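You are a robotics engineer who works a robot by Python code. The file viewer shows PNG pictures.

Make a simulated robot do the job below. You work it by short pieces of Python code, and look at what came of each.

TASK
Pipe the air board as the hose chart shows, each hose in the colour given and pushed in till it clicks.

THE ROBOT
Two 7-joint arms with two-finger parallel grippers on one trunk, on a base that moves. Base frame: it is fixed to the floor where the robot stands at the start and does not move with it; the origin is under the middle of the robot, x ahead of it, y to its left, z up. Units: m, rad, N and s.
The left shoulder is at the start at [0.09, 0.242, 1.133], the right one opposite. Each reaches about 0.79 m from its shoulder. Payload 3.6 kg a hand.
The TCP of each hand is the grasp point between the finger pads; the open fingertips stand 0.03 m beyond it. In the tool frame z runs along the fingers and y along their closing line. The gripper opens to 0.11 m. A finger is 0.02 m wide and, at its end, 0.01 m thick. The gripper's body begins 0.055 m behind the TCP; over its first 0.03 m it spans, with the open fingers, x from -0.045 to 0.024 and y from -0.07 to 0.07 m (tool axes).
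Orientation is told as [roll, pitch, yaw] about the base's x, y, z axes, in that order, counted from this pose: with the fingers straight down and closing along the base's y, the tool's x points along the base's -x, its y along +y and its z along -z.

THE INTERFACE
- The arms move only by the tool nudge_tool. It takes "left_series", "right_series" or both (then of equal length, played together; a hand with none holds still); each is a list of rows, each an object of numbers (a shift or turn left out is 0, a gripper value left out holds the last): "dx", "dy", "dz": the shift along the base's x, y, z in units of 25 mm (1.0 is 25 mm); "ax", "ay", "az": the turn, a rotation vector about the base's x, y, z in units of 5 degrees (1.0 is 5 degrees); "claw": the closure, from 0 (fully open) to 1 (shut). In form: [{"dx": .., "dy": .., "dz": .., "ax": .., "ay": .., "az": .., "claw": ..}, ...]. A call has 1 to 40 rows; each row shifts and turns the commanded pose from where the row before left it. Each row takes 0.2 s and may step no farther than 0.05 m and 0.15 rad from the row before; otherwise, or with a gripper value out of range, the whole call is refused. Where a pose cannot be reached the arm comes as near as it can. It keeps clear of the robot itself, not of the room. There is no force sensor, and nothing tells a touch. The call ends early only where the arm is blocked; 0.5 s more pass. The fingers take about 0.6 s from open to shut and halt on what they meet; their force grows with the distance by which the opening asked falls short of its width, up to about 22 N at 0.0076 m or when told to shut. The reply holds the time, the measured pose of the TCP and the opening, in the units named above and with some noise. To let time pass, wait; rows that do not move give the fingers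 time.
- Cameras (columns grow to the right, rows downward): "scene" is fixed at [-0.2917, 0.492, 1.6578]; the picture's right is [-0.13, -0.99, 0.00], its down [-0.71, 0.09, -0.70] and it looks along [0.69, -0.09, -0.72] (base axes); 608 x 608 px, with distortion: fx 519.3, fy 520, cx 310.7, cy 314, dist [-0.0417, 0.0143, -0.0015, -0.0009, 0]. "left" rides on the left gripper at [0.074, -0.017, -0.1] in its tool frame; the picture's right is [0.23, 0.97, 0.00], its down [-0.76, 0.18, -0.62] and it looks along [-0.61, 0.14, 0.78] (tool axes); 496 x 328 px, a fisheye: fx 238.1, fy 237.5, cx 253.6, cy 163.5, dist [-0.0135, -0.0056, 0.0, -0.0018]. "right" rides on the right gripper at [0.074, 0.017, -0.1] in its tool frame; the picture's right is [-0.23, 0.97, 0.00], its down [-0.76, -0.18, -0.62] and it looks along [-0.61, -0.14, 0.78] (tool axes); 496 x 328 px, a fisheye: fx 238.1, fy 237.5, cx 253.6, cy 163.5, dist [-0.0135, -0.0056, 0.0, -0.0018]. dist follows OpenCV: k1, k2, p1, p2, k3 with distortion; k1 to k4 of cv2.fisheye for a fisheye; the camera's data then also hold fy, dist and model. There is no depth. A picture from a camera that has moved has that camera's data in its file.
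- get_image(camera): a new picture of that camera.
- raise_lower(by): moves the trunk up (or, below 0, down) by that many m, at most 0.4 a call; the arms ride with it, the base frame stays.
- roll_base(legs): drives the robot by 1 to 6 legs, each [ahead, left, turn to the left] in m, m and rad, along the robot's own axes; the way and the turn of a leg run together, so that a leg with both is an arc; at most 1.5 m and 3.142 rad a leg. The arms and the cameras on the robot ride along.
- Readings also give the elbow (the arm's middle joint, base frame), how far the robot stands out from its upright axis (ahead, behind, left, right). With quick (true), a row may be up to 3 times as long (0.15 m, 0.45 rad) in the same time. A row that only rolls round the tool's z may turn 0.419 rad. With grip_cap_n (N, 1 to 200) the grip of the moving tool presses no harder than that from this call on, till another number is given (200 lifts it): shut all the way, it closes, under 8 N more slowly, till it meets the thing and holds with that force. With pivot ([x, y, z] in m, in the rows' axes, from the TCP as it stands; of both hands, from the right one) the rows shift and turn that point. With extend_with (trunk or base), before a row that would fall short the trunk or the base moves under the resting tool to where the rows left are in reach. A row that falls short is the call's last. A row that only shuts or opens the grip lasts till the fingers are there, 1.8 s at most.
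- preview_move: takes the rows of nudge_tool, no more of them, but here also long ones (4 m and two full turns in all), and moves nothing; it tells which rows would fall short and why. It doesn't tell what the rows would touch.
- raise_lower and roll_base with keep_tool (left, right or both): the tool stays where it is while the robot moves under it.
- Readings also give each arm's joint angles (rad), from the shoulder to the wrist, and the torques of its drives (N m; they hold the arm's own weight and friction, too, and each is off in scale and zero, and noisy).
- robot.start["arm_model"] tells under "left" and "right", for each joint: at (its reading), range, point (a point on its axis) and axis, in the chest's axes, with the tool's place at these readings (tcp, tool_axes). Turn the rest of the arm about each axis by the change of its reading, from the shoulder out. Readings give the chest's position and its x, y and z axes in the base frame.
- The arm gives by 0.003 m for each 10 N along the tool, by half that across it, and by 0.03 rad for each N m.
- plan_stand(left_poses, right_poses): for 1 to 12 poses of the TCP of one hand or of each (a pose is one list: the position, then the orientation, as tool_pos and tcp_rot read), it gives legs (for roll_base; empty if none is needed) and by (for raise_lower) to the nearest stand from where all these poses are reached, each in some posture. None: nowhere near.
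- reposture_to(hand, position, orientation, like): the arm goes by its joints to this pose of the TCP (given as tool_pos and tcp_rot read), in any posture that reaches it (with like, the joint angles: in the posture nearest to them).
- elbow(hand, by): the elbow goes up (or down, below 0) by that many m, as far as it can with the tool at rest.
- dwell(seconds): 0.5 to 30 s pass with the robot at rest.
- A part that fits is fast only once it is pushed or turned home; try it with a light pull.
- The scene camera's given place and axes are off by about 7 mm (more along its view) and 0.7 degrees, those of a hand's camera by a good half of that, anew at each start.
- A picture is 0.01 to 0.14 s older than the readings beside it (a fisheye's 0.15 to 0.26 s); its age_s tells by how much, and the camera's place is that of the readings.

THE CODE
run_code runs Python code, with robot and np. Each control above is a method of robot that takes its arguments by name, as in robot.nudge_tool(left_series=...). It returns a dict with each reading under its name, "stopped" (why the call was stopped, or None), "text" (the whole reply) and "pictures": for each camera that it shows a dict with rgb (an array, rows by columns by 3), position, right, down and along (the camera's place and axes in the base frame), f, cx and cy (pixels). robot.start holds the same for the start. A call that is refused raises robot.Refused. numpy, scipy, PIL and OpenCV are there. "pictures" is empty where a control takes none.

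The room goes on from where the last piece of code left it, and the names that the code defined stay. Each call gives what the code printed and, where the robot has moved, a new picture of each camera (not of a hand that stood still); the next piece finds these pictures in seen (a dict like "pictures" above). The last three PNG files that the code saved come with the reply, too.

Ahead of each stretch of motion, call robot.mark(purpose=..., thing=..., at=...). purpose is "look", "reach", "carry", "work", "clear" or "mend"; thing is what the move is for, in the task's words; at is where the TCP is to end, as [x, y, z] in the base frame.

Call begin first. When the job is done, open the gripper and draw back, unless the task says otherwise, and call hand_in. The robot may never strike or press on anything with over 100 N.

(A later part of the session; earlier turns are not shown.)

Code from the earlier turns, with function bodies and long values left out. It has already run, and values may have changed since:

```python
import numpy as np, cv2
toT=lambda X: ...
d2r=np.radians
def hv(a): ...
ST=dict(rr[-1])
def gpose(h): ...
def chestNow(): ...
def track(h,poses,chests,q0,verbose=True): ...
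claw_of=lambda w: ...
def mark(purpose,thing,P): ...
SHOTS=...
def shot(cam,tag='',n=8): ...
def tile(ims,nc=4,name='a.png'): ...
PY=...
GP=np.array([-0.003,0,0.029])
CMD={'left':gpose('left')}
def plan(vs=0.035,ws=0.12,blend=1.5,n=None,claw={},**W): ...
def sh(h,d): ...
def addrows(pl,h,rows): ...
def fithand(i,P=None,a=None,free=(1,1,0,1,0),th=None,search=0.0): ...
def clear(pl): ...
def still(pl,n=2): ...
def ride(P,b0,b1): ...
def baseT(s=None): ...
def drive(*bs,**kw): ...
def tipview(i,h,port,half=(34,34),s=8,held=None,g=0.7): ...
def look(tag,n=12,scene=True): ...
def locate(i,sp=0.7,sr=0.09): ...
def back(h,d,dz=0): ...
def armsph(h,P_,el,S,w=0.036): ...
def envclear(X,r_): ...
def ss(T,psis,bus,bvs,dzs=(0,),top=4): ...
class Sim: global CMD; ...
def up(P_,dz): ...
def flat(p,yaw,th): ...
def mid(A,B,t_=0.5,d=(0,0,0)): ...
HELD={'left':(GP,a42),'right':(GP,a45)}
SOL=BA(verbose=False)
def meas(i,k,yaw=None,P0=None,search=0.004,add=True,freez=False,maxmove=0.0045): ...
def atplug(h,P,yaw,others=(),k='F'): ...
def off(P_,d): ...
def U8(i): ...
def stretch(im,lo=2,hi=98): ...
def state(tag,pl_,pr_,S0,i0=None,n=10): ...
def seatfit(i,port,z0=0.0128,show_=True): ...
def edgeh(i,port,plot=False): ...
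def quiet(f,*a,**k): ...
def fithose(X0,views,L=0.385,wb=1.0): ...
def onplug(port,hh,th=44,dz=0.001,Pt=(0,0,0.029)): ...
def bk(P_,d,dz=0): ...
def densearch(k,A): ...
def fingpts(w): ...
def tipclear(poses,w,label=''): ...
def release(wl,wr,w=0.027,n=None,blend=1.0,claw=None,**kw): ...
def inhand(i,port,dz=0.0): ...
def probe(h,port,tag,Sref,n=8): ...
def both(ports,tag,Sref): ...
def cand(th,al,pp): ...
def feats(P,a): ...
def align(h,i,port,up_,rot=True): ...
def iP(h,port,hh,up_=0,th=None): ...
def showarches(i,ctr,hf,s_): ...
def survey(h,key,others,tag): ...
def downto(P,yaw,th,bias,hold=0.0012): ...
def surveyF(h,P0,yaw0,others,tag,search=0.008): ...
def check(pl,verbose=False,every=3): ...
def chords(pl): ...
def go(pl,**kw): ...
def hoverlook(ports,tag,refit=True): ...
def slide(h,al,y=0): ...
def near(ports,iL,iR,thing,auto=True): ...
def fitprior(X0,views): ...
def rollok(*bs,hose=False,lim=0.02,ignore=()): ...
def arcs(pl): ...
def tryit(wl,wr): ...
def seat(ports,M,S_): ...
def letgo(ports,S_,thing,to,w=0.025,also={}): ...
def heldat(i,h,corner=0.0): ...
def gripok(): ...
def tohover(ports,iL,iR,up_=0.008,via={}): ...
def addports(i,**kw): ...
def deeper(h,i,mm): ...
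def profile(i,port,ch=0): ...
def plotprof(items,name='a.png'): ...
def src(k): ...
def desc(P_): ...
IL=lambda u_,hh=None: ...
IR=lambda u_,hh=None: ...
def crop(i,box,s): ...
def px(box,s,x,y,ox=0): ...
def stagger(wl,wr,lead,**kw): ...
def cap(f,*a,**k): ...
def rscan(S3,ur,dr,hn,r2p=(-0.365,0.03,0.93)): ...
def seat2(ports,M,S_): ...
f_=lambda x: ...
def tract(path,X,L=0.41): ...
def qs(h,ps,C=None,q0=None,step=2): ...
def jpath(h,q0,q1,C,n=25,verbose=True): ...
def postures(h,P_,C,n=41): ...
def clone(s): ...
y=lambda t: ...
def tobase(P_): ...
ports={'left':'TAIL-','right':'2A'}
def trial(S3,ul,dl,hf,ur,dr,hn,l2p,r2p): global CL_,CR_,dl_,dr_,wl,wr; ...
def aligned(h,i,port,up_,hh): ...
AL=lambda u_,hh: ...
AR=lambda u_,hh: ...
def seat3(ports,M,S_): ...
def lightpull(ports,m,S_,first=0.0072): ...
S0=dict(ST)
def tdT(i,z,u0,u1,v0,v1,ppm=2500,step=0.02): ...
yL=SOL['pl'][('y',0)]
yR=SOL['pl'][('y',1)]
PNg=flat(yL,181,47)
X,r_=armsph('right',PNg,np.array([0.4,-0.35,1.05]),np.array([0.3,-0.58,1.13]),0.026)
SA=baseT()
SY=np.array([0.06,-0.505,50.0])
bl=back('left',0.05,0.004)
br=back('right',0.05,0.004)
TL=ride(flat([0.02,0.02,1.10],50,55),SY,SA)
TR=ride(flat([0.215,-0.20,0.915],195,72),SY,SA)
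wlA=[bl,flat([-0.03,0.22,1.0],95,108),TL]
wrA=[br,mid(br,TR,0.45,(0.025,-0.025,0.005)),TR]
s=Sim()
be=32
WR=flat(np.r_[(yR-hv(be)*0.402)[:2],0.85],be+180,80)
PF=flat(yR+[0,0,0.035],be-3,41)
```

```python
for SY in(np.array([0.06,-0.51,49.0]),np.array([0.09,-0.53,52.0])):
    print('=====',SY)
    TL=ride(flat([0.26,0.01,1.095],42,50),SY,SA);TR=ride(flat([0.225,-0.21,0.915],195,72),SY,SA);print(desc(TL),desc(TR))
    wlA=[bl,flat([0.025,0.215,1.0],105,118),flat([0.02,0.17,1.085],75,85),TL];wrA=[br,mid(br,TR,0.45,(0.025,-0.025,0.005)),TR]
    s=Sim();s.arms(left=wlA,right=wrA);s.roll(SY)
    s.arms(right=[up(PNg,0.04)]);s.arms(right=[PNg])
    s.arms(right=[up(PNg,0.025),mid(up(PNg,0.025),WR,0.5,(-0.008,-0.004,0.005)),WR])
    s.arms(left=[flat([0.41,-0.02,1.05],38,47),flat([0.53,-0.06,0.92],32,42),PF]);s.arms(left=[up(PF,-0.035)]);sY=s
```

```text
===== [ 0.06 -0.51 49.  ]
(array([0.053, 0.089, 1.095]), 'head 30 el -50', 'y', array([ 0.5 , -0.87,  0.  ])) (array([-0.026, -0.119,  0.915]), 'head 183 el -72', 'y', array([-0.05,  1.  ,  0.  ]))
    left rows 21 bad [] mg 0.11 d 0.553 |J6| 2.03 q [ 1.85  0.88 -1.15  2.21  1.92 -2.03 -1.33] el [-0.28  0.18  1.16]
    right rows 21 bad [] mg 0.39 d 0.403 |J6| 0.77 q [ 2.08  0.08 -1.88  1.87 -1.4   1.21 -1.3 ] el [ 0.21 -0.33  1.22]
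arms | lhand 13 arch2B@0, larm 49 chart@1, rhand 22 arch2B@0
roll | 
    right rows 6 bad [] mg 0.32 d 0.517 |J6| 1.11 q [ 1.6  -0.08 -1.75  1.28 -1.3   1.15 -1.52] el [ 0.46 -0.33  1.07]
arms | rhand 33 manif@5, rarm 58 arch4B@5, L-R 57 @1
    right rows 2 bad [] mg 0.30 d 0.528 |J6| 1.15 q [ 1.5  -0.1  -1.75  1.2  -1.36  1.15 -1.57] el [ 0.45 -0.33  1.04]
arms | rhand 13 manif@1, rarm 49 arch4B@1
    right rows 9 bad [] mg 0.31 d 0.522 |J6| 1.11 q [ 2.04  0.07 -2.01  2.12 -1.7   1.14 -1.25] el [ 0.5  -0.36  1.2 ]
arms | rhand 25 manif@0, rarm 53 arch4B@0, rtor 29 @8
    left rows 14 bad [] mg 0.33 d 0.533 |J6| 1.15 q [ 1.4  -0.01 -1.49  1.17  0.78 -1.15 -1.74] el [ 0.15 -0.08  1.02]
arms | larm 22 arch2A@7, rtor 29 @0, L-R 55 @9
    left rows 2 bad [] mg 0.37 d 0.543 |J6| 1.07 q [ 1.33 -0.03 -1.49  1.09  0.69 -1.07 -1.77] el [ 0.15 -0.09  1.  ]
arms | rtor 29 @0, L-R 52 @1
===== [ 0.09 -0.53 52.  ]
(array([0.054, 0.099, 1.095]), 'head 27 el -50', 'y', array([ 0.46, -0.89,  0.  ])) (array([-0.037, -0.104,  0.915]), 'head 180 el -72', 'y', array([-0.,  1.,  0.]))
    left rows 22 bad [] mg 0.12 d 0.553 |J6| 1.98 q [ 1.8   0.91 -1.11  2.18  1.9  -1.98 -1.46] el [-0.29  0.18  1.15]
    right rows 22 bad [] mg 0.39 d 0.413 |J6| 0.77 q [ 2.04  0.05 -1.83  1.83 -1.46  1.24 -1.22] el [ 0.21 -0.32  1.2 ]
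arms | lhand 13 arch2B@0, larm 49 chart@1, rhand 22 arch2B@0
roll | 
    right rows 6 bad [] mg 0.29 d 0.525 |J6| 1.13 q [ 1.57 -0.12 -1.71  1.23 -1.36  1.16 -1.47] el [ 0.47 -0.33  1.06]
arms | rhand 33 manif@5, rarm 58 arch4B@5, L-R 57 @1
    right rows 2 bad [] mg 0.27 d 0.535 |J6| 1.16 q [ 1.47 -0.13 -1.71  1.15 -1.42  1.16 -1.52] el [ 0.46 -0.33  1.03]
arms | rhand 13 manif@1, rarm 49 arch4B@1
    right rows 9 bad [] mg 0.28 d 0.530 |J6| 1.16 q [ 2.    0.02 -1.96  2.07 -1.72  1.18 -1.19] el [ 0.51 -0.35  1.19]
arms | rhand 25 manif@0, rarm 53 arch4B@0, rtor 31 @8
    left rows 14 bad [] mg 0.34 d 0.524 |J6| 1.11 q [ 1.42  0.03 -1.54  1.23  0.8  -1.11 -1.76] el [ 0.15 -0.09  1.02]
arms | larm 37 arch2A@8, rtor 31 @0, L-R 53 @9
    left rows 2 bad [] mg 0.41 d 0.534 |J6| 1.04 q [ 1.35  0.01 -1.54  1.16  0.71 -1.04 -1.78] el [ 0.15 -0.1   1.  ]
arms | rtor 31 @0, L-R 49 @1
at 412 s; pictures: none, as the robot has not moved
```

```python
SY=np.array([0.10,-0.535,54.0]);be=33
WR=flat(np.r_[(yR-hv(be)*0.402)[:2],0.85],be+180,80);PF=flat(yR+[0,0,0.035],be-3,41)
TL=ride(flat([0.27,-0.01,1.09],42,48),SY,SA);TR=ride(flat([0.24,-0.21,0.915],197,72),SY,SA);print(desc(TL),desc(TR))
wrA=[br,mid(br,TR,0.45,(0.025,-0.025,0.005)),TR]
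for via in([flat([0.005,0.22,0.965],100,105),flat([-0.04,0.19,1.02],62,70)],[flat([0.01,0.225,0.965],108,100),flat([-0.02,0.19,1.04],75,62)],[flat([0.01,0.225,0.98],112,105),flat([0.0,0.20,1.06],90,65)]):
    wlA=[bl]+via+[TL];s=Sim();s.arms(left=wlA,right=wrA)
o=qs('left',plan(left=wlA)[1]['left'])
s.roll(SY);s.arms(right=[up(PNg,0.04)]);s.arms(right=[PNg])
s.arms(right=[up(PNg,0.025),mid(up(PNg,0.025),WR,0.5,(-0.008,-0.004,0.005)),WR])
s.arms(left=[flat([0.43,-0.04,1.05],38,46),flat([0.535,-0.065,0.92],32,42),PF]);s.arms(left=[up(PF,-0.035)]);sY=s
```

```text
(array([0.066, 0.074, 1.09 ]), 'head 25 el -48', 'y', array([ 0.42, -0.91,  0.  ])) (array([-0.021, -0.109,  0.915]), 'head 180 el -72', 'y', array([-0.,  1.,  0.]))
    left rows 21 bad [] mg 0.28 d 0.552 |J6| 2.34 q [ 1.44  0.65 -0.68  2.23  2.01 -2.5  -1.23] el [-0.22  0.16  1.07]
    right rows 21 bad [] mg 0.39 d 0.411 |J6| 0.77 q [ 2.07  0.08 -1.88  1.84 -1.4   1.21 -1.27] el [ 0.21 -0.33  1.21]
arms | lhand 13 arch2B@0, larm 49 chart@1, rhand 22 arch2B@0, L-R 45 @20
    left rows 23 bad [] mg 0.28 d 0.552 |J6| 2.20 q [ 1.6   0.77 -0.9   2.23  1.9  -2.2  -1.35] el [-0.25  0.18  1.11]
    right rows 23 bad [] mg 0.39 d 0.411 |J6| 0.77 q [ 2.12  0.06 -1.92  1.84 -1.34  1.15 -1.28] el [ 0.2  -0.33  1.23]
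arms | lhand 13 arch2B@0, larm 49 chart@1, rhand 22 arch2B@0, L-R 45 @22
    left rows 24 bad [] mg 0.28 d 0.552 |J6| 2.06 q [ 1.71  0.83 -1.02  2.23  1.86 -2.06 -1.39] el [-0.27  0.18  1.13]
    right rows 24 bad [] mg 0.39 d 0.411 |J6| 0.77 q [ 2.12  0.06 -1.92  1.84 -1.34  1.15 -1.28] el [ 0.2  -0.33  1.23]
arms | lhand 13 arch2B@0, larm 49 chart@1, rhand 21 arch2B@0, L-R 45 @23
   0 (array([ 1.15,  0.57, -0.55,  1.06,  2.4 , -2.34, -0.69]), array([-0.23,  0.14,  0.99]), np.float64(0.46))
   2 (array([ 1.27,  0.64, -0.64,  1.06,  2.5 , -2.43, -0.6 ]), array([-0.23,  0.15,  1.03]), np.float64(0.36))
   4 (array([ 1.39,  0.74, -0.77,  1.21,  2.51, -2.48, -0.45]), array([-0.25,  0.17,  1.06]), np.float64(0.36))
   6 (array([ 1.55,  0.81, -0.94,  1.35,  2.5 , -2.52, -0.37]), array([-0.26,  0.18,  1.09]), np.float64(0.35))
   8 (array([ 1.69,  0.84, -1.11,  1.5 ,  2.45, -2.51, -0.37]), array([-0.27,  0.18,  1.12]), np.float64(0.35))
   10 (array([ 1.84,  0.85, -1.28,  1.65,  2.4 , -2.5 , -0.37]), array([-0.27,  0.18,  1.15]), np.float64(0.36))
   12 (array([ 1.96,  0.84, -1.41,  1.79,  2.35, -2.52, -0.37]), array([-0.27,  0.18,  1.18]), np.float64(0.34))
   14 (array([ 1.95,  0.85, -1.37,  1.92,  2.25, -2.46, -0.51]), array([-0.27,  0.18,  1.18]), np.float64(0.4))
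   16 (array([ 1.9 ,  0.85, -1.28,  2.03,  2.15, -2.39, -0.69]), array([-0.27,  0.18,  1.17]), np.float64(0.48))
   18 (array([ 1.84,  0.85, -1.19,  2.12,  2.05, -2.3 , -0.89]), array([-0.27,  0.18,  1.16]), np.float64(0.4))
   20 (array([ 1.78,  0.84, -1.11,  2.18,  1.95, -2.19, -1.12]), array([-0.27,  0.18,  1.14]), np.float64(0.33))
   22 (array([ 1.71,  0.82, -1.02,  2.22,  1.88, -2.1 , -1.33]), array([-0.26,  0.18,  1.13]), np.float64(0.29))
   23 (array([ 1.71,  0.83, -1.02,  2.23,  1.86, -2.06, -1.39]), array([-0.27,  0.18,  1.13]), np.float64(0.28))
roll | L-R 45 @5
    right rows 7 bad [] mg 0.29 d 0.522 |J6| 1.02 q [ 1.63 -0.11 -1.79  1.24 -1.23  1.06 -1.45] el [ 0.48 -0.32  1.08]
arms | rhand 33 manif@6, rarm 58 arch4B@6, L-R 38 @1
    right rows 2 bad [] mg 0.28 d 0.533 |J6| 1.06 q [ 1.53 -0.13 -1.79  1.17 -1.29  1.06 -1.5 ] el [ 0.47 -0.32  1.05]
arms | rhand 13 manif@1, rarm 49 arch4B@1
    right rows 9 bad [] mg 0.29 d 0.527 |J6| 1.00 q [ 2.11 -0.01 -2.05  2.1  -1.6   1.02 -1.14] el [ 0.5  -0.34  1.22]
arms | rhand 25 manif@0, rarm 53 arch4B@0, rtor 28 @8
    left rows 14 bad [] mg 0.30 d 0.525 |J6| 1.15 q [ 1.36  0.   -1.45  1.22  0.77 -1.15 -1.82] el [ 0.15 -0.1   1.01]
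arms | larm 40 arch2A@7, rtor 28 @0, L-R 47 @8
    left rows 1 bad [] mg 0.39 d 0.536 |J6| 1.06 q [ 1.32 -0.01 -1.49  1.15  0.69 -1.06 -1.81] el [ 0.15 -0.11  1.  ]
arms | rtor 28 @0, L-R 45 @0
at 412 s; pictures: none, as the robot has not moved
```

```python
wlA=[bl,flat([0.01,0.225,0.965],108,100),flat([-0.02,0.19,1.04],75,62),TL]
keepH=dict(HELD);HELD['left']=(GP.copy(),np.array([np.sin(d2r(41)),0,np.cos(d2r(41))]));HELD['right']=(GP.copy(),np.array([np.sin(d2r(47)),0,np.cos(d2r(47))]))
S3=np.array([-0.35,-0.425,35.0])
for hf,ul,ur,dr in((148,0.225,0.17,(0,-0.04,0)),(150,0.225,0.19,(0.01,-0.04,0))):
    s=clone(sY);s.hose=True
    CL_=ride(iP('left','AIR',hf,ul),S3,SY);CR_=ride(off(iP('right','P',283,ur,47),dr),S3,SY);print(desc(CL_),desc(CR_))
    l1=up(s.P['left'],0.025);r1=up(s.P['right'],0.008)
    l2=(np.array([0.47,0.03,1.0]),mid(l1,CL_,0.5)[1]);r2=(np.array([0.26,-0.19,0.96]),mid(r1,CR_,0.55)[1])
    l3=(np.array([0.35,0.09,1.09]),mid(l1,CL_,0.78)[1]);r3=(np.array([0.255,-0.135,1.01]),mid(r1,CR_,0.8)[1])
    s.arms(left=[l1,l2,l3,CL_],right=[r1,r2,r3,CR_]);s.roll(S3)
    s.arms(left=[iP('left','AIR',hf,0.07),iP('left','AIR',hf,-0.008)],right=[off(iP('right','P',283,0.07,47),[0,-0.01,0]),iP('right','P',283,-0.008,47)])
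HELD.update(keepH)
```

```text
(array([0.196, 0.111, 1.091]), 'head 347 el -49', 'y', array([0.22, 0.97, 0.  ])) (array([ 0.258, -0.069,  1.036]), 'head 122 el -43', 'y', array([-0.85, -0.53,  0.  ]))
    left rows 25 bad [] mg 0.35 d 0.532 |J6| 1.09 q [ 1.63  1.04 -0.94  1.47  2.51 -1.85 -0.1 ] el [-0.14 -0.02  1.12]
    right rows 25 bad [] mg 0.33 d 0.396 |J6| 0.40 q [ 2.41  0.15 -2.05  1.9  -1.74  0.4  -2.46] el [ 0.52 -0.4   1.3 ]
arms | larm 42 arch2A@13, rtor 15 @6, L-R 49 @0, hose 15 table@0, slack 190 @0
roll | slack 193 @0
    left rows 9 bad [] mg 0.37 d 0.482 |J6| 1.31 q [ 1.09  1.06 -0.94  1.49  2.2  -1.31 -0.62] el [-0.44  0.13  1.03]
    right rows 9 bad [] mg 0.42 d 0.449 |J6| 0.40 q [ 1.84  0.04 -2.05  1.66 -2.44  0.49 -2.26] el [ 0.11 -0.38  1.14]
arms | lhand 21 gauge@8, rhand 13 arch1A@8, hose 31 cyl@8, slack 195 @0
(array([0.196, 0.111, 1.091]), 'head 349 el -49', 'y', array([0.19, 0.98, 0.  ])) (array([ 0.267, -0.066,  1.056]), 'head 122 el -43', 'y', array([-0.85, -0.53,  0.  ]))
    left rows 25 bad [] mg 0.38 d 0.532 |J6| 1.09 q [ 1.62  1.06 -0.94  1.49  2.48 -1.82 -0.07] el [-0.15 -0.02  1.12]
    right rows 25 bad [] mg 0.33 d 0.403 |J6| 0.45 q [ 2.41  0.19 -2.01  1.87 -1.6   0.45 -2.66] el [ 0.53 -0.41  1.3 ]
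arms | larm 41 arch2A@13, rtor 15 @6, L-R 49 @0, hose 15 table@0, slack 190 @0
roll | slack 194 @0
    left rows 9 bad [] mg 0.40 d 0.477 |J6| 1.27 q [ 1.08  1.07 -0.94  1.52  2.17 -1.27 -0.58] el [-0.45  0.13  1.03]
    right rows 9 bad [] mg 0.40 d 0.449 |J6| 0.40 q [ 1.84  0.04 -2.05  1.66 -2.44  0.49 -2.26] el [ 0.11 -0.38  1.14]
arms | lhand 21 gauge@8, rhand 13 arch1A@8, hose 31 cyl@8, slack 196 @0
at 412 s; pictures: none, as the robot has not moved
```

```python
m=letgo(ports,S0,'blue hose in 2A and TAILSTOCK -',bl,w=0.024,also={'left':['TAIL+','UNL+','UNL-','SW+','SW-','LOAD+','LOAD-'],'right':['1A','1B','2B','3A','3B','4A','4B']})
tile(sum([tipview(m[h]['i'],h,ports[h],half=(40,38),s=5) for h in m],[]),4,'a.png')
for h in CMD:
    p,R=gpose(h);CMD[h]=(p.copy(),R.copy())
bl=back('left',0.05,0.004);br=back('right',0.05,0.004);wlA[0]=bl;wrA[0]=br
cl=[claw_of(0.024)]*5+[claw_of(0.034)];cr=[claw_of(0.024)]*5+[claw_of(0.027)]
pl=plan(left=wlA,right=wrA,claw={'left':cl,'right':cr});check(pl)
for h in CMD: tipclear(pl[1][h],0.024,h);tipclear(pl[1][h][4:],0.034,h)
```

```text
>> left TAIL- open t 412.3 tip [-0.85 -0.43 -5.16] edge 8.0 F [0.6 1.1 0.5] w 0.0234 ports 2
>> right 2A open t 412.3 tip [-2.12 -0.23 -7.2 ] edge 7.9 F [-0.1 -0.2  0.5] w 0.0233 ports 1
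[('TAIL+', 7.7), ('UNL+', 8.4), ('UNL-', 8.2), ('SW+', 8.0), ('SW-', 8.6), ('LOAD+', 8.7), ('LOAD-', 8.3)]
[('1A', 8.1), ('1B', 8.3), ('2B', 7.9), ('3A', 7.6), ('3B', 7.8), ('4A', 7.5), ('4B', 7.6)]
left TAIL- tip-port mm [-0.85 -0.43 -5.16] axis lean deg [ 0.1 -0. ]
right 2A tip-port mm [-2.12 -0.23 -7.2 ] axis lean deg [0.1 0.1]
left rows 23 bad [] min margin 0.29 max d 0.554 end q [ 1.6   0.77 -0.9   2.23  1.89 -2.2  -1.35] elbow [-0.25  0.18  1.11]
right rows 23 bad [] min margin 0.37 max d 0.412 end q [ 2.11  0.06 -1.92  1.83 -1.34  1.16 -1.29] elbow [ 0.2  -0.33  1.23]
left fingers: 1A 23@0, 2B 14@0, 2A 8@0, cyl 18@0
left fingers: 
right fingers: 1B 17@0, 2B 17@0, 2A 5@0, manif 13@0
right fingers:
at 412 s; pictures: scene, right, left, a.png
```

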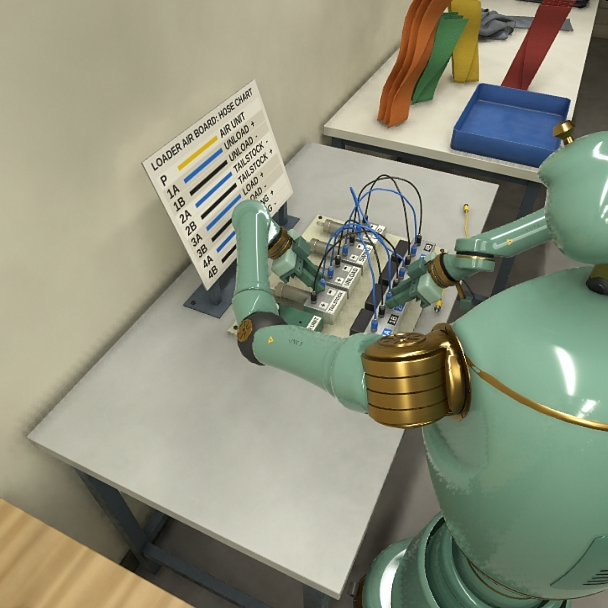

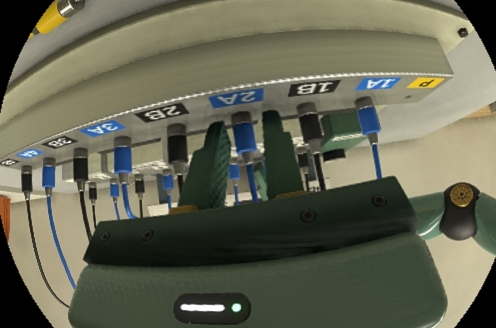

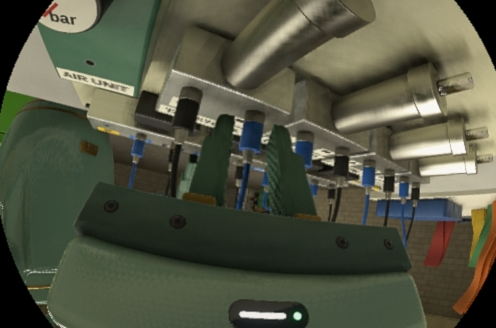

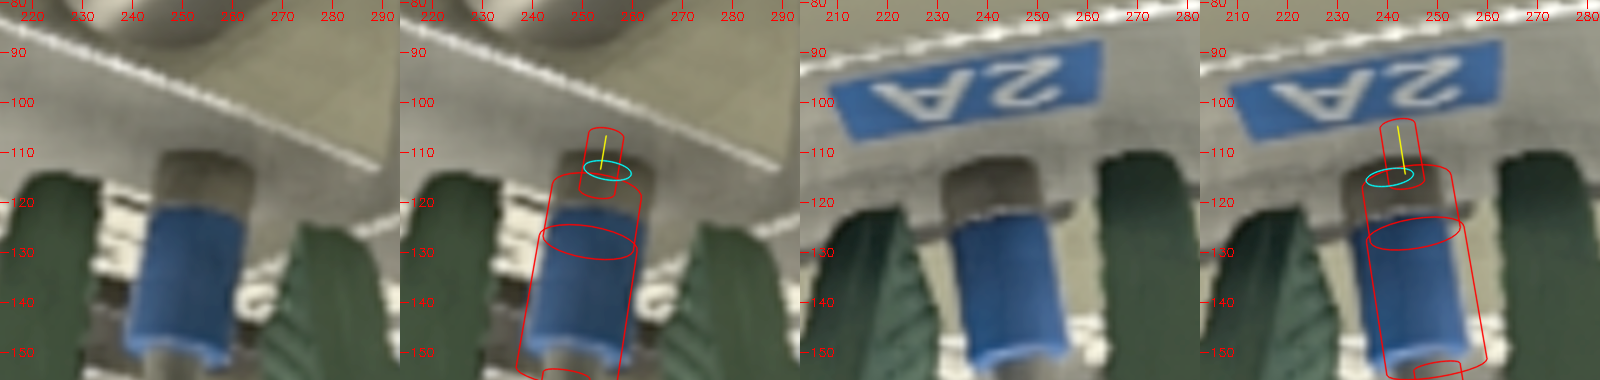

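```python
iA=dict(m);go(pl);print(np.round(ST['left_joint angles'],2),np.round(toT(ST['left_elbow']),2),np.round(toT(ST['right_elbow']),2))
iL,iR,iS=look('after bb',n=10)
mark('reach','yellow hose for P to AIR UNIT, its left plug',PNg)
rollok(SY);drive(SY)
for h in CMD:
    p,R=gpose(h);CMD[h]=(p.copy(),R.copy())
PNpre=off(PNg,[0,-0.004,0.04]);s=Sim();s.arms(right=[PNpre]);s.arms(right=[PNg]);pl=plan(right=[PNpre]);check(pl)
addports(iS);locate(iS);tile([showarches(iS,(375,260),(80,90),5)],1,'a.png')
```

```text
left err mm [-1.1 -1.7 -1. ] deg [0.18 0.53 0.25] w 0.0346
right err mm [-0.7 -0.5  1.4] deg [ 0.38  0.11 -0.05] w 0.0266
[ 1.5   0.7  -0.77  2.23  1.96 -2.39 -1.27] [-0.23  0.17  1.08] [ 0.23 -0.33  1.13]
shot 328 left after bb
shot 329 right after bb
shot 330 scene after bb
roll | L-R 45 @3
[[0.1337191970160258, -0.3601851669050067, 0.29477436126302964]]
left G [ 0.2727 -0.0103  1.0892] z [ 0.49   0.449 -0.747] x [0.558 0.497 0.665] w 0.0346 q [ 1.5   0.7  -0.77  2.23  1.96 -2.39 -1.27] el [-0.04 -0.01  1.08]
right G [ 0.2416 -0.2101  0.9159] z [-0.298 -0.084 -0.951] x [-0.91  -0.276  0.31 ] w 0.0266 q [ 1.77  0.13 -1.58  1.84 -1.83  1.59 -1.29] el [ 0.54 -0.36  1.13]
base [ 0.0977 -0.5316 53.6748] chest [ 0.143 -0.473  1.133] t 420.1
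    right rows 6 bad [] mg 0.31 d 0.519 |J6| 1.32 q [ 1.41 -0.09 -1.49  1.26 -1.69  1.32 -1.4 ] el [ 0.48 -0.33  1.02]
arms | rhand 37 manif@5, L-R 37 @1
    right rows 2 bad [] mg 0.28 d 0.533 |J6| 1.31 q [ 1.32 -0.12 -1.49  1.16 -1.73  1.31 -1.49] el [ 0.46 -0.34  1.  ]
arms | rhand 13 manif@1, rarm 49 arch4B@1
right rows 6 bad [] min margin 0.31 max d 0.519 end q [ 1.41 -0.09 -1.49  1.26 -1.69  1.32 -1.4 ] elbow [ 0.48 -0.33  1.02]
shot 330 ports []
at 420 s; pictures: scene, right, left, a.png
```

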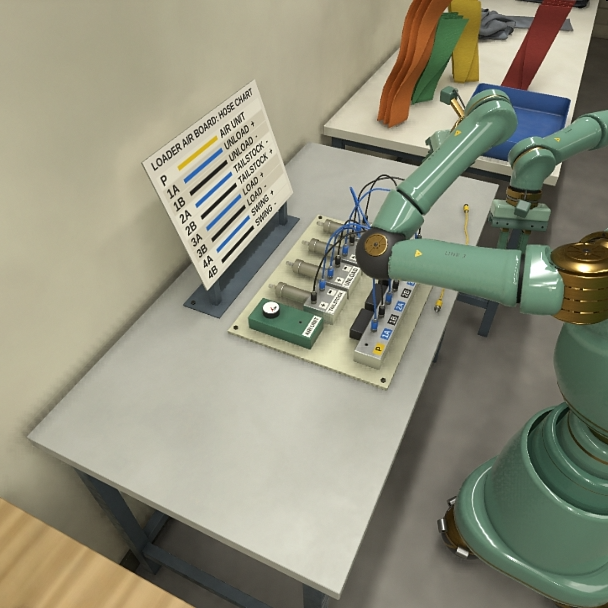

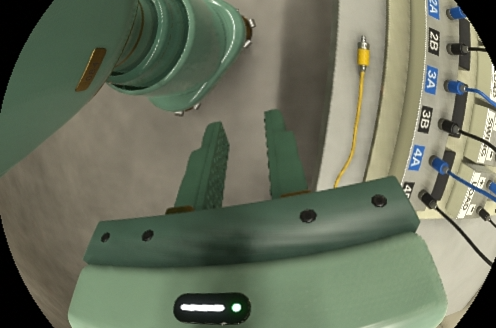

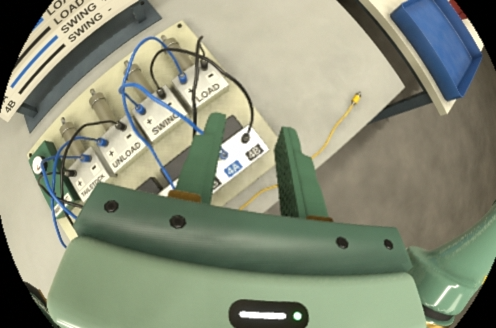

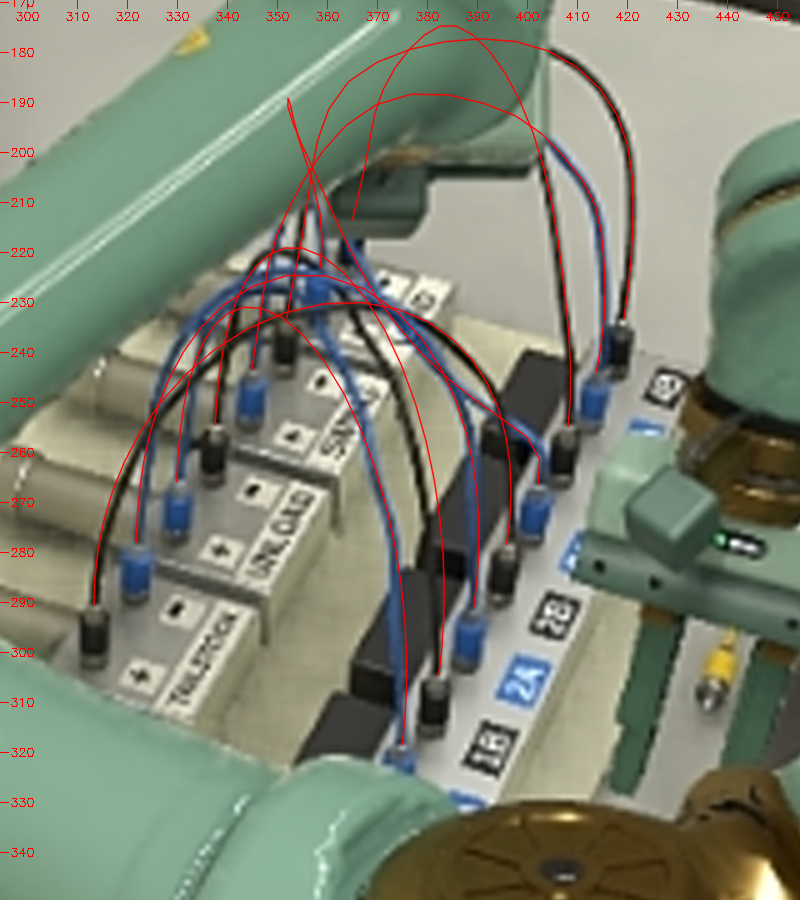

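```python
go(still(pl,2))
P,yaw,bias=survey('right',('y',0),[],'pre yN');print(P,yaw,bias)
i=len(SHOTS)-1;tile([tdT(i,0.807,0.10,0.22,-0.14,-0.02,5000,0.01)],1,'b.png')
```

```text
right err mm [-2.5 -0.4  1.1] deg [ 0.21 -0.14 -0.11] w 0.0266
shot 331 right pre yN
shot 331 ports []
331 ('y', 0) [ 0.1611 -0.095   0.8067] yaw 183.8 rms 15.1 moved [-0.9  1.1  0. ] 
  located 331 [-0.77  0.85  0.08 -0.04 -0.04 -0.  ] rms px 0.07
331 ('y', 0) [ 0.162  -0.0961  0.8067] yaw 183.8 rms 15.1 moved [-0.1  0.1  0. ] 
est-cmd [-1.8 -0.5  0.7]
[ 0.162  -0.0961  0.8067] 183.75975509447596 [-0.0018 -0.0005  0.0007]
at 422 s; pictures: scene, right, a.png, b.png
```

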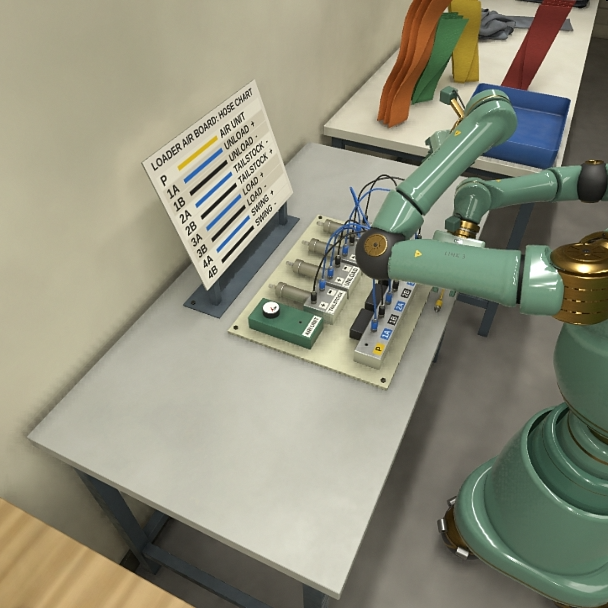

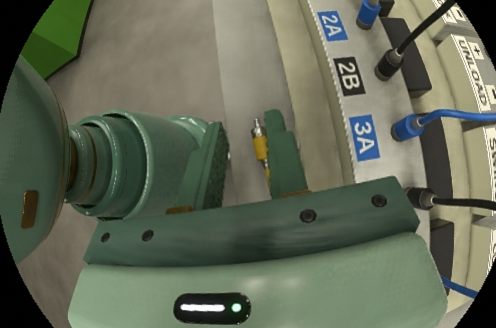

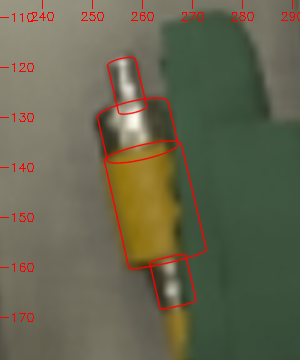

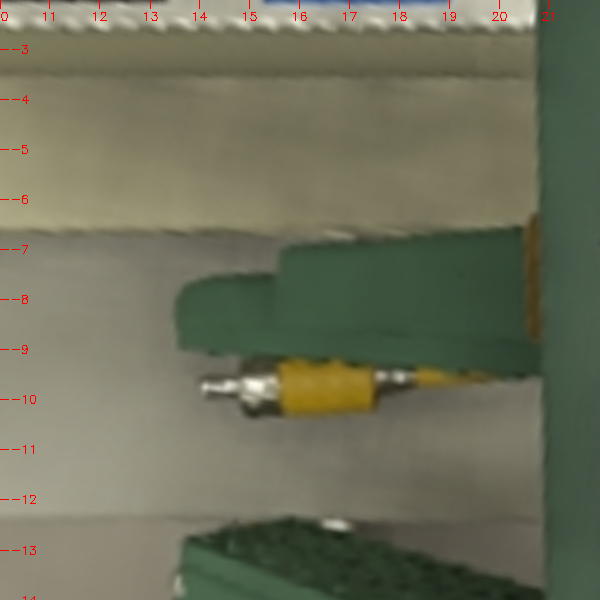

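```python
T_=downto(P,182.5,47,bias)
W=[up(T_,0.018),T_];s=Sim();s.arms(right=W)
pl=plan(right=W,vs=0.02,blend=0.6);check(pl);go(still(pl,2))
d=atplug('right',P,yaw,[]);print(d)
```

```text
right rows 2 bad [] mg 0.28 d 0.537 |J6| 1.34 q [ 1.33 -0.13 -1.49  1.14 -1.72  1.34 -1.54] el [ 0.46 -0.34  1.  ]
arms | rhand 13 manif@1, rarm 44 arch4B@1
right rows 3 bad [] min margin 0.28 max d 0.537 end q [ 1.33 -0.13 -1.49  1.14 -1.72  1.34 -1.54] elbow [ 0.46 -0.34  1.  ]
right err mm [-2.9 -1.  -0.4] deg [ 0.04  0.03 -0.13] w 0.0266
shot 332 right at F
shot 332 ports []
332 tmp [ 0.1618 -0.0952  0.8067] yaw 184.6 rms 15.5 moved [-0.2  0.8  0. ] 
  located 332 [-0.7   0.27  0.02 -0.01 -0.03 -0.  ] rms px 0.01
332 F [ 0.1619 -0.096   0.8067] yaw 184.6 rms 15.5 moved [-0.  0.  0.] 
plug - grasp point mm [0.9 0.9 0.8] corner height mm 0.15 yaw diff 2.2 est-cmd [-2.7 -1.4 -1.3]
[0.0009 0.0009 0.0008]
at 423 s; pictures: scene, right, a.png
```

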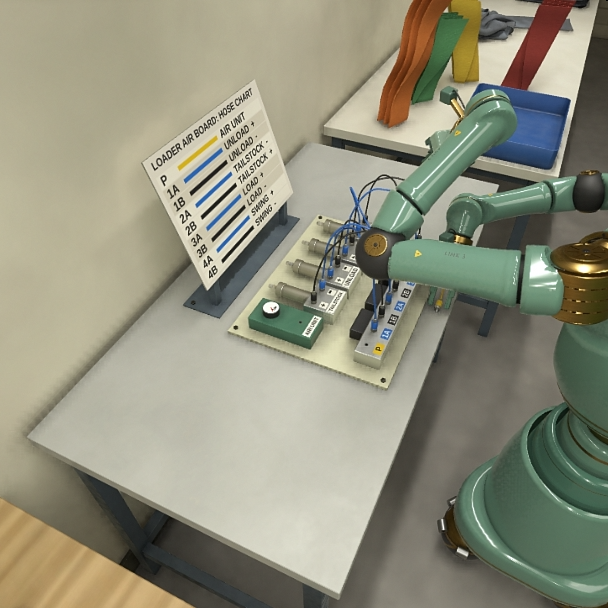

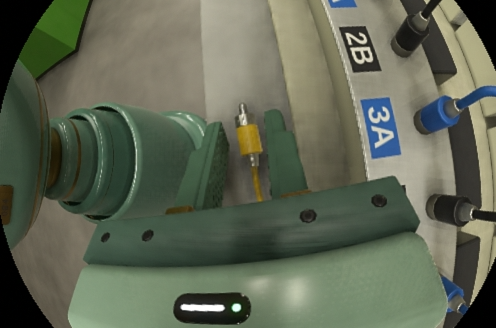

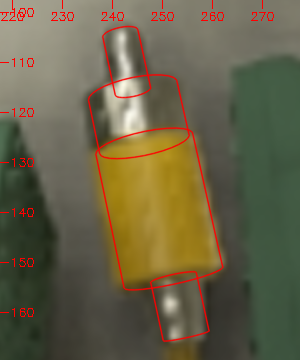

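```python
pl=plan(right=[sh('right',[0.0,0.0007,0.0])],n=1,claw={'right':1.0});addrows(pl,'right',[dict(claw=1.0)]);go(pl)
shot('right','y closed');i=len(SHOTS)-1;locate(i);heldat(i,'right',0.1);print(ST['right_grip_width'])
P_,a_,im=fithand(i,*HELD['right'],free=(1,1,0,0,0));tile([im],1)
shot('left','y far');iL=len(SHOTS)-1;addports(iL);PF0,yF,im2=meas(iL,('y',1),add=False,search=0.004);print(PF0,yF)
be=33;WR=flat(np.r_[(yR-hv(be)*0.402)[:2],0.85],be+180,80);PF=flat(yR+[0,0,0.035],be-3,41)
u1=off(CMD['right'],[0,-0.004,0.025]);wr=[u1,mid(u1,WR,0.5,(-0.008,-0.004,0.005)),WR]
s=Sim();s.arms(right=wr)
for wl in([flat([0.43,-0.04,1.05],38,46),flat([0.535,-0.065,0.92],32,42),PF],[flat([0.42,-0.07,1.10],42,48),flat([0.54,-0.07,0.98],36,44),PF],[flat([0.40,-0.02,1.10],48,50),flat([0.55,-0.05,1.0],42,46),PF]):
    s2=clone(s);s2.arms(left=wl);o=track('left',plan(left=wl)[1]['left'],[chestNow()]*30,ST['left_joint angles'],False);print([tuple(np.round(x[1],2).tolist()) for x in o[::2]])
```

```text
right err mm [-1.7 -0.4  0.8] deg [ 0.04  0.03 -0.13] w 0.013
shot 333 right y closed
shot 333 in hand P [-72.53  -4.43  99.54] theta 46.9 side 0.0 rms 13.5
0.013
shot 333 in hand P [-71.81  -3.21 100.21] theta 46.9 side 0.0 rms 9.8
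shot 334 left y far
shot 334 ports []
334 ('y', 1) [ 0.577  -0.0645  0.8067] yaw 16.2 rms 8.7 moved [0.3 0.1 0. ] 
[ 0.577  -0.0645  0.8067] 16.20586951295816
    right rows 9 bad [] mg 0.29 d 0.531 |J6| 1.31 q [ 1.78  0.11 -1.79  2.1  -1.98  1.49 -1.25] el [ 0.54 -0.35  1.12]
arms | rhand 25 manif@0, rarm 49 arch4B@0, rtor 27 @8
    left rows 14 bad [] mg 0.31 d 0.524 |J6| 1.23 q [ 1.23 -0.02 -1.24  1.23  0.67 -1.23 -1.95] el [ 0.15 -0.12  0.98]
arms | larm 26 arch2A@4, rtor 27 @0, L-R 39 @13
[(-0.03, -0.0, 1.08), (0.02, -0.01, 1.07), (0.08, -0.03, 1.05), (0.1, -0.05, 1.03), (0.11, -0.07, 1.0), (0.13, -0.09, 0.99), (0.14, -0.11, 0.98)]
    left rows 16 bad [] mg 0.31 d 0.524 |J6| 1.20 q [ 1.28 -0.01 -1.32  1.23  0.71 -1.2  -1.9 ] el [ 0.15 -0.11  0.99]
arms | larm 47 arch1A@1, rtor 27 @0, L-R 44 @11
[(-0.03, -0.0, 1.09), (0.03, -0.01, 1.1), (0.09, -0.03, 1.11), (0.12, -0.05, 1.08), (0.14, -0.07, 1.05), (0.15, -0.08, 1.04), (0.15, -0.09, 1.01), (0.15, -0.1, 0.99)]
    left rows 16 bad [] mg 0.33 d 0.524 |J6| 1.20 q [ 1.28 -0.01 -1.32  1.23  0.71 -1.2  -1.9 ] el [ 0.15 -0.11  0.99]
arms | larm 47 arch1A@1, rtor 27 @0, L-R 46 @15
[(-0.03, -0.0, 1.09), (0.03, -0.01, 1.1), (0.09, -0.03, 1.1), (0.13, -0.05, 1.08), (0.15, -0.08, 1.07), (0.17, -0.09, 1.05), (0.16, -0.1, 1.02), (0.15, -0.1, 1.0)]
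at 424 s; pictures: scene, right, a.png
```

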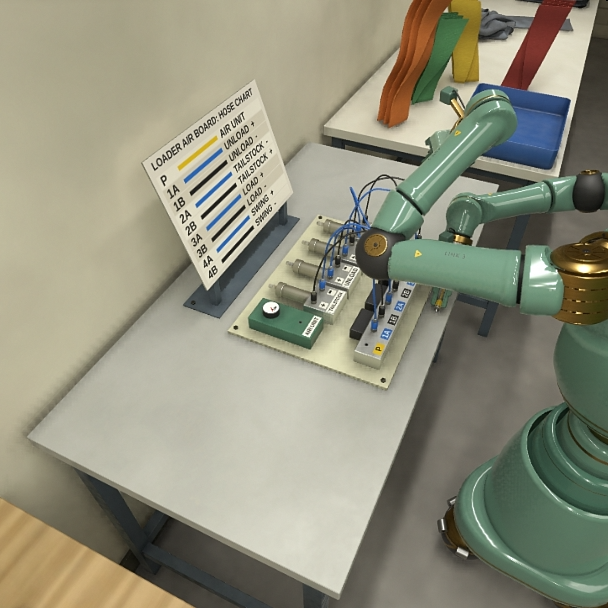

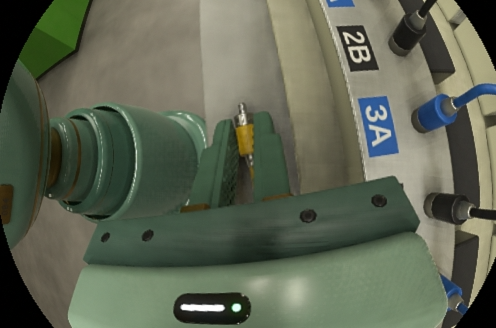

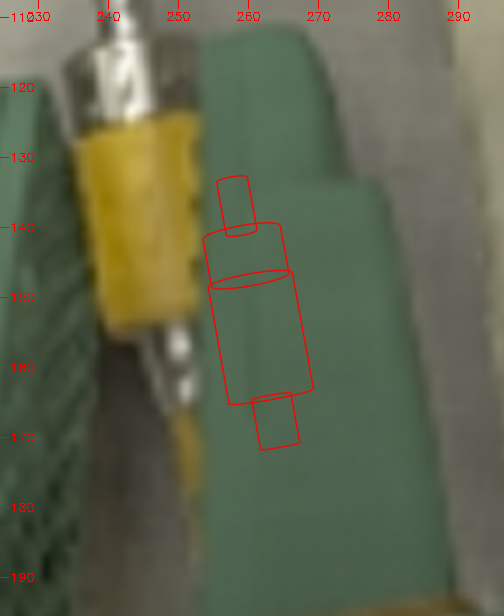

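```python
heldat(333,'right',0.0003)
P_,a_,im=fithand(333,*HELD['right'],free=(1,1,0,1,0));tile([im,im2],2)
```

```text
shot 333 in hand P [-3.1  -0.17 27.96] theta 46.9 side 0.0 rms 18.3
shot 333 in hand P [-3.11 -0.36 27.95] theta 46.9 side 0.9 rms 18.2
at 424 s; pictures: a.png
```

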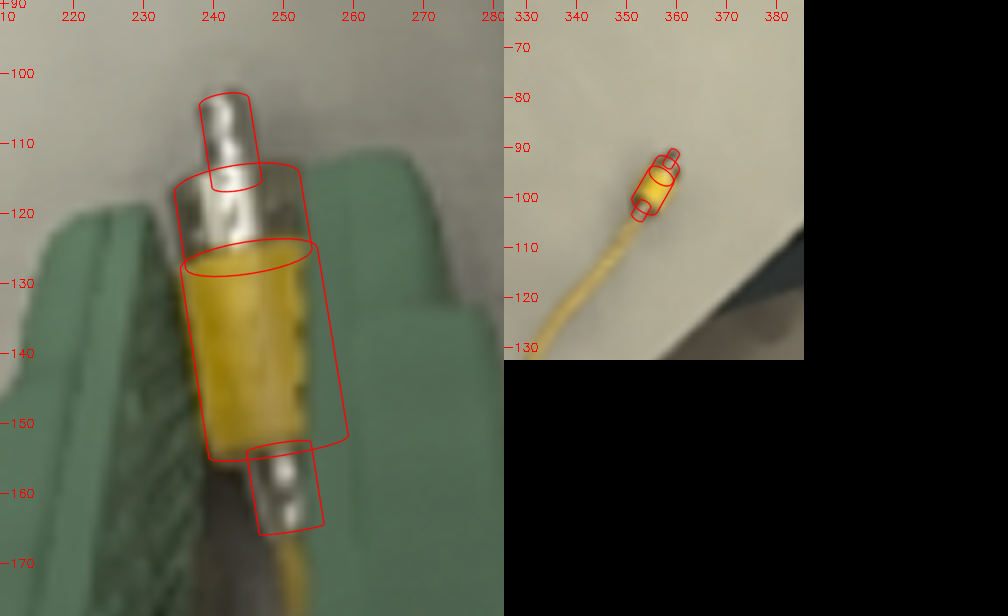

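```python
WR=flat(np.r_[(yR-hv(be)*0.399)[:2],0.85],be+180,80);wr=[u1,mid(u1,WR,0.5,(-0.008,-0.004,0.005)),WR]
PF=flat(yR+[-0.004,-0.003,0.037],38,41)
wl=[flat([0.41,-0.04,1.10],45,49),flat([0.545,-0.06,0.99],40,45),PF]
for lead in(2,4,6):
    pl=stagger(wl,wr,lead);clear(pl)
pl=stagger(wl,wr,3);check(pl)
s=Sim();s.arms(right=wr);s.arms(left=wl);s.arms(left=[up(PF,-0.037)])
```

```text
hand-hand gap [0.08 0.07 0.07 0.06 0.06 0.08 0.09 0.09 0.08 0.07 0.06 0.05 0.04 0.04 0.03 0.02 0.02]
hand-hand gap [0.08 0.07 0.07 0.07 0.06 0.07 0.08 0.1  0.1  0.1  0.08 0.07 0.06 0.05 0.04 0.04 0.03 0.02 0.02]
hand-hand gap [0.08 0.07 0.07 0.07 0.07 0.07 0.08 0.1  0.11 0.11 0.1  0.1  0.08 0.07 0.06 0.05 0.04 0.04 0.03 0.02 0.02]
left rows 18 bad [] min margin 0.29 max d 0.525 end q [ 1.27 -0.05 -1.32  1.22  0.67 -1.35 -1.7 ] elbow [ 0.16 -0.12  0.99]
right rows 18 bad [] min margin 0.29 max d 0.531 end q [ 1.78  0.12 -1.79  2.09 -1.98  1.49 -1.26] elbow [ 0.54 -0.35  1.12]
    right rows 9 bad [] mg 0.29 d 0.531 |J6| 1.31 q [ 1.78  0.12 -1.79  2.09 -1.98  1.49 -1.26] el [ 0.54 -0.35  1.12]
arms | rhand 25 manif@0, rarm 49 arch4B@0, rtor 30 @8
    left rows 15 bad [] mg 0.32 d 0.525 |J6| 1.35 q [ 1.27 -0.05 -1.32  1.22  0.67 -1.35 -1.7 ] el [ 0.16 -0.12  0.99]
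arms | larm 46 arch1A@1, rtor 30 @0, L-R 30 @14
    left rows 2 bad [] mg 0.34 d 0.536 |J6| 1.24 q [ 1.26 -0.06 -1.41  1.14  0.62 -1.24 -1.67] el [ 0.16 -0.12  0.98]
arms | rtor 30 @0, L-R 25 @1
at 424 s; pictures: scene
```

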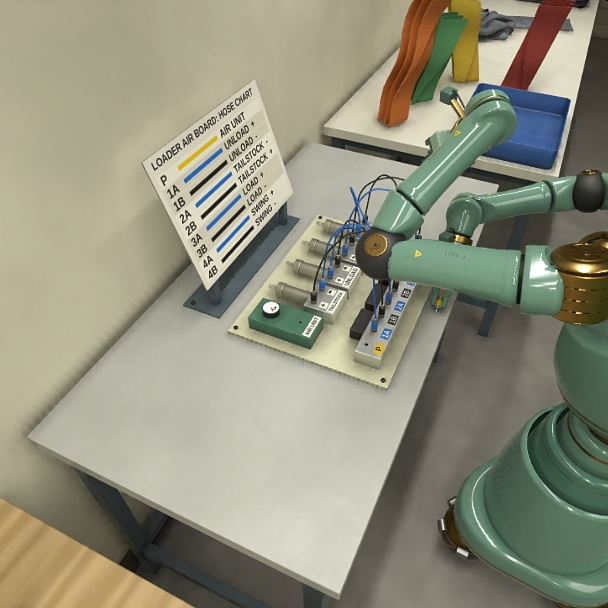

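```python
pl=plan(right=wr);check(pl)
mark('carry','yellow hose, near plug clear of the board',WR)
go(still(pl,1))
shot('left','y far2');iL=len(SHOTS)-1;addports(iL);P,yaw,im2=meas(iL,'F',add=False,P0=yR,search=0.02,yaw=35);print(P,yaw)
shot('right','y lifted');P_,a_,im=fithand(len(SHOTS)-1,*HELD['right'],free=(1,1,0,0,0));print((P_-HELD['right'][0])*1e3);tile([im,im2],2)
```

```text
right rows 9 bad [] min margin 0.29 max d 0.531 end q [ 1.78  0.12 -1.79  2.09 -1.98  1.49 -1.26] elbow [ 0.54 -0.35  1.12]
right err mm [-0.1 -0.1 -0.8] deg [-0.12  0.09  0.01] w 0.013
shot 335 left y far2
shot 335 ports []
335 F [ 0.5827 -0.063   0.8067] yaw 28.4 rms 9.0 moved [6.  1.6 0. ] 
[ 0.5827 -0.063   0.8067] 28.395419002179786
shot 336 right y lifted
shot 336 in hand P [-3.17 -0.06 27.9 ] theta 46.9 side 0.0 rms 15.8
[-0.0661  0.1167 -0.0618]
at 426 s; pictures: scene, right, a.png
```

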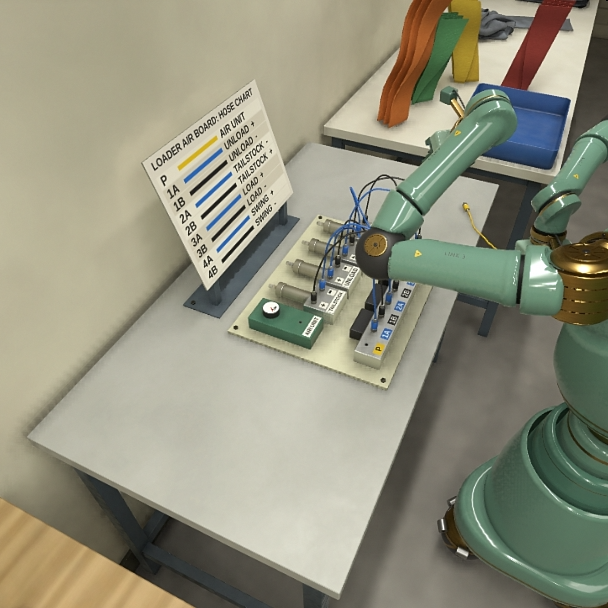

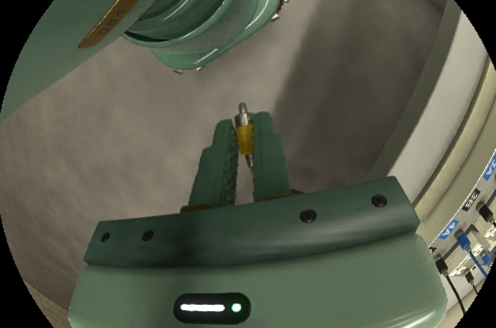

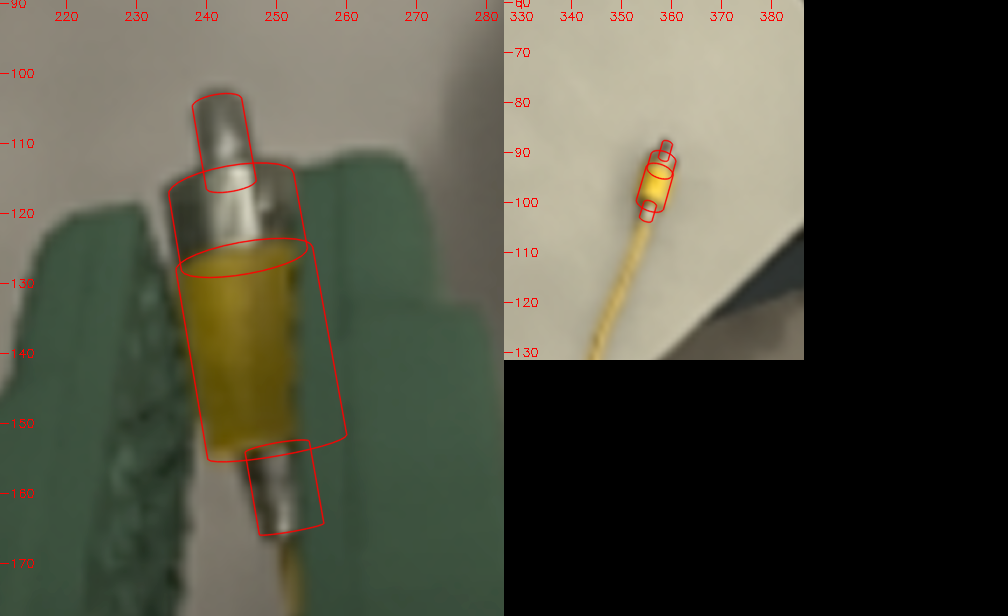

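```python
HELD['right']=(P_*[1,0,1],a_)
PF=flat(P+[0,0,0.037],yaw,41);wl=[flat([0.42,-0.04,1.10],42,49),flat([0.55,-0.06,0.99],33,45),PF]
s=Sim();s.arms(left=wl);s.arms(left=[up(PF,-0.037)])
pl=plan(left=wl);check(pl)
mark('reach','yellow hose for P to AIR UNIT, its other plug',PF)
go(still(pl,2));print(np.round(toT(ST['left_elbow']),3))
P,yaw,bias=surveyF('left',P,yaw,[],'F y',search=0.005);print(P,yaw,bias)
```

```text
left rows 16 bad [] mg 0.32 d 0.529 |J6| 1.17 q [ 1.27 -0.02 -1.28  1.2   0.71 -1.17 -1.98] el [ 0.15 -0.11  0.99]
arms | larm 47 arch1A@1, rtor 30 @0, L-R 43 @15
    left rows 2 bad [] mg 0.36 d 0.540 |J6| 1.08 q [ 1.21 -0.04 -1.28  1.12  0.62 -1.08 -2.01] el [ 0.15 -0.12  0.97]
arms | rtor 30 @0, L-R 33 @1
left rows 16 bad [] min margin 0.32 max d 0.529 end q [ 1.27 -0.02 -1.28  1.2   0.71 -1.17 -1.98] elbow [ 0.15 -0.11  0.99]
left err mm [-1.7  1.6 -1.2] deg [-0.15  0.13  0.07] w 0.0346
[ 0.152 -0.118  0.979]
shot 337 left F y
shot 337 ports []
337 F [ 0.5809 -0.0636  0.8067] yaw 30.3 rms 16.9 moved [-1.7 -0.5  0. ] 
est-cmd [-2.5  1.1 -1.2]
[ 0.5809 -0.0636  0.8067] 30.304594844233165 [-0.0025  0.0011 -0.0012]
at 430 s; pictures: scene, left, a.png
```

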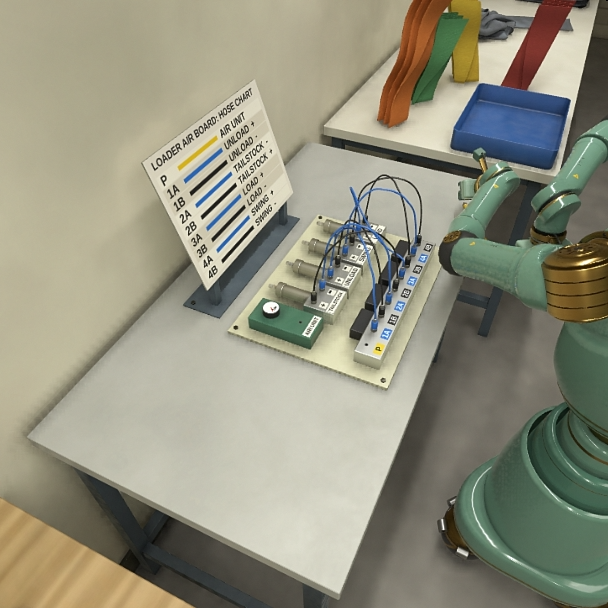

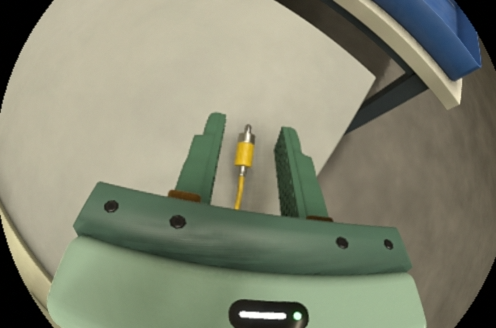

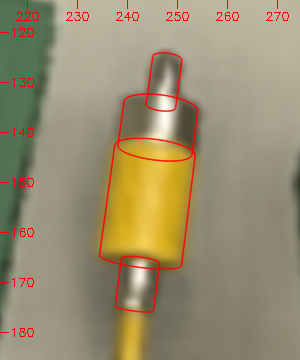

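```python
T_=downto(P,yaw,41,bias)
pl=plan(left=[up(T_,0.012),T_],vs=0.024,blend=0.8);check(pl);clear(pl);go(still(pl,2))
d=atplug('left',P,yaw,[]);print(d)
```

```text
left rows 2 bad [] min margin 0.34 max d 0.541 end q [ 1.2  -0.06 -1.28  1.11  0.6  -1.11 -1.96] elbow [ 0.15 -0.13  0.97]
hand-hand gap [0.02 0.01]
left err mm [-0.8 -0.9 -0.9] deg [-0.05 -0.15 -0.1 ] w 0.0346
shot 338 left at F
shot 338 ports []
338 tmp [ 0.5826 -0.0641  0.8067] yaw 30.1 rms 18.3 moved [ 1.6 -0.5  0. ] 
  located 338 [-1.3   0.73  0.05 -0.03 -0.04 -0.01] rms px 0.02
338 F [ 0.5809 -0.0636  0.8067] yaw 30.1 rms 18.4 moved [ 0. -0.  0.] 
plug - grasp point mm [ 0.5  2.  -1.6] corner height mm 2.13 yaw diff 0.1 est-cmd [-3.1 -0.9 -0.8]
[ 0.0005  0.002  -0.0016]
at 431 s; pictures: scene, left, a.png
```

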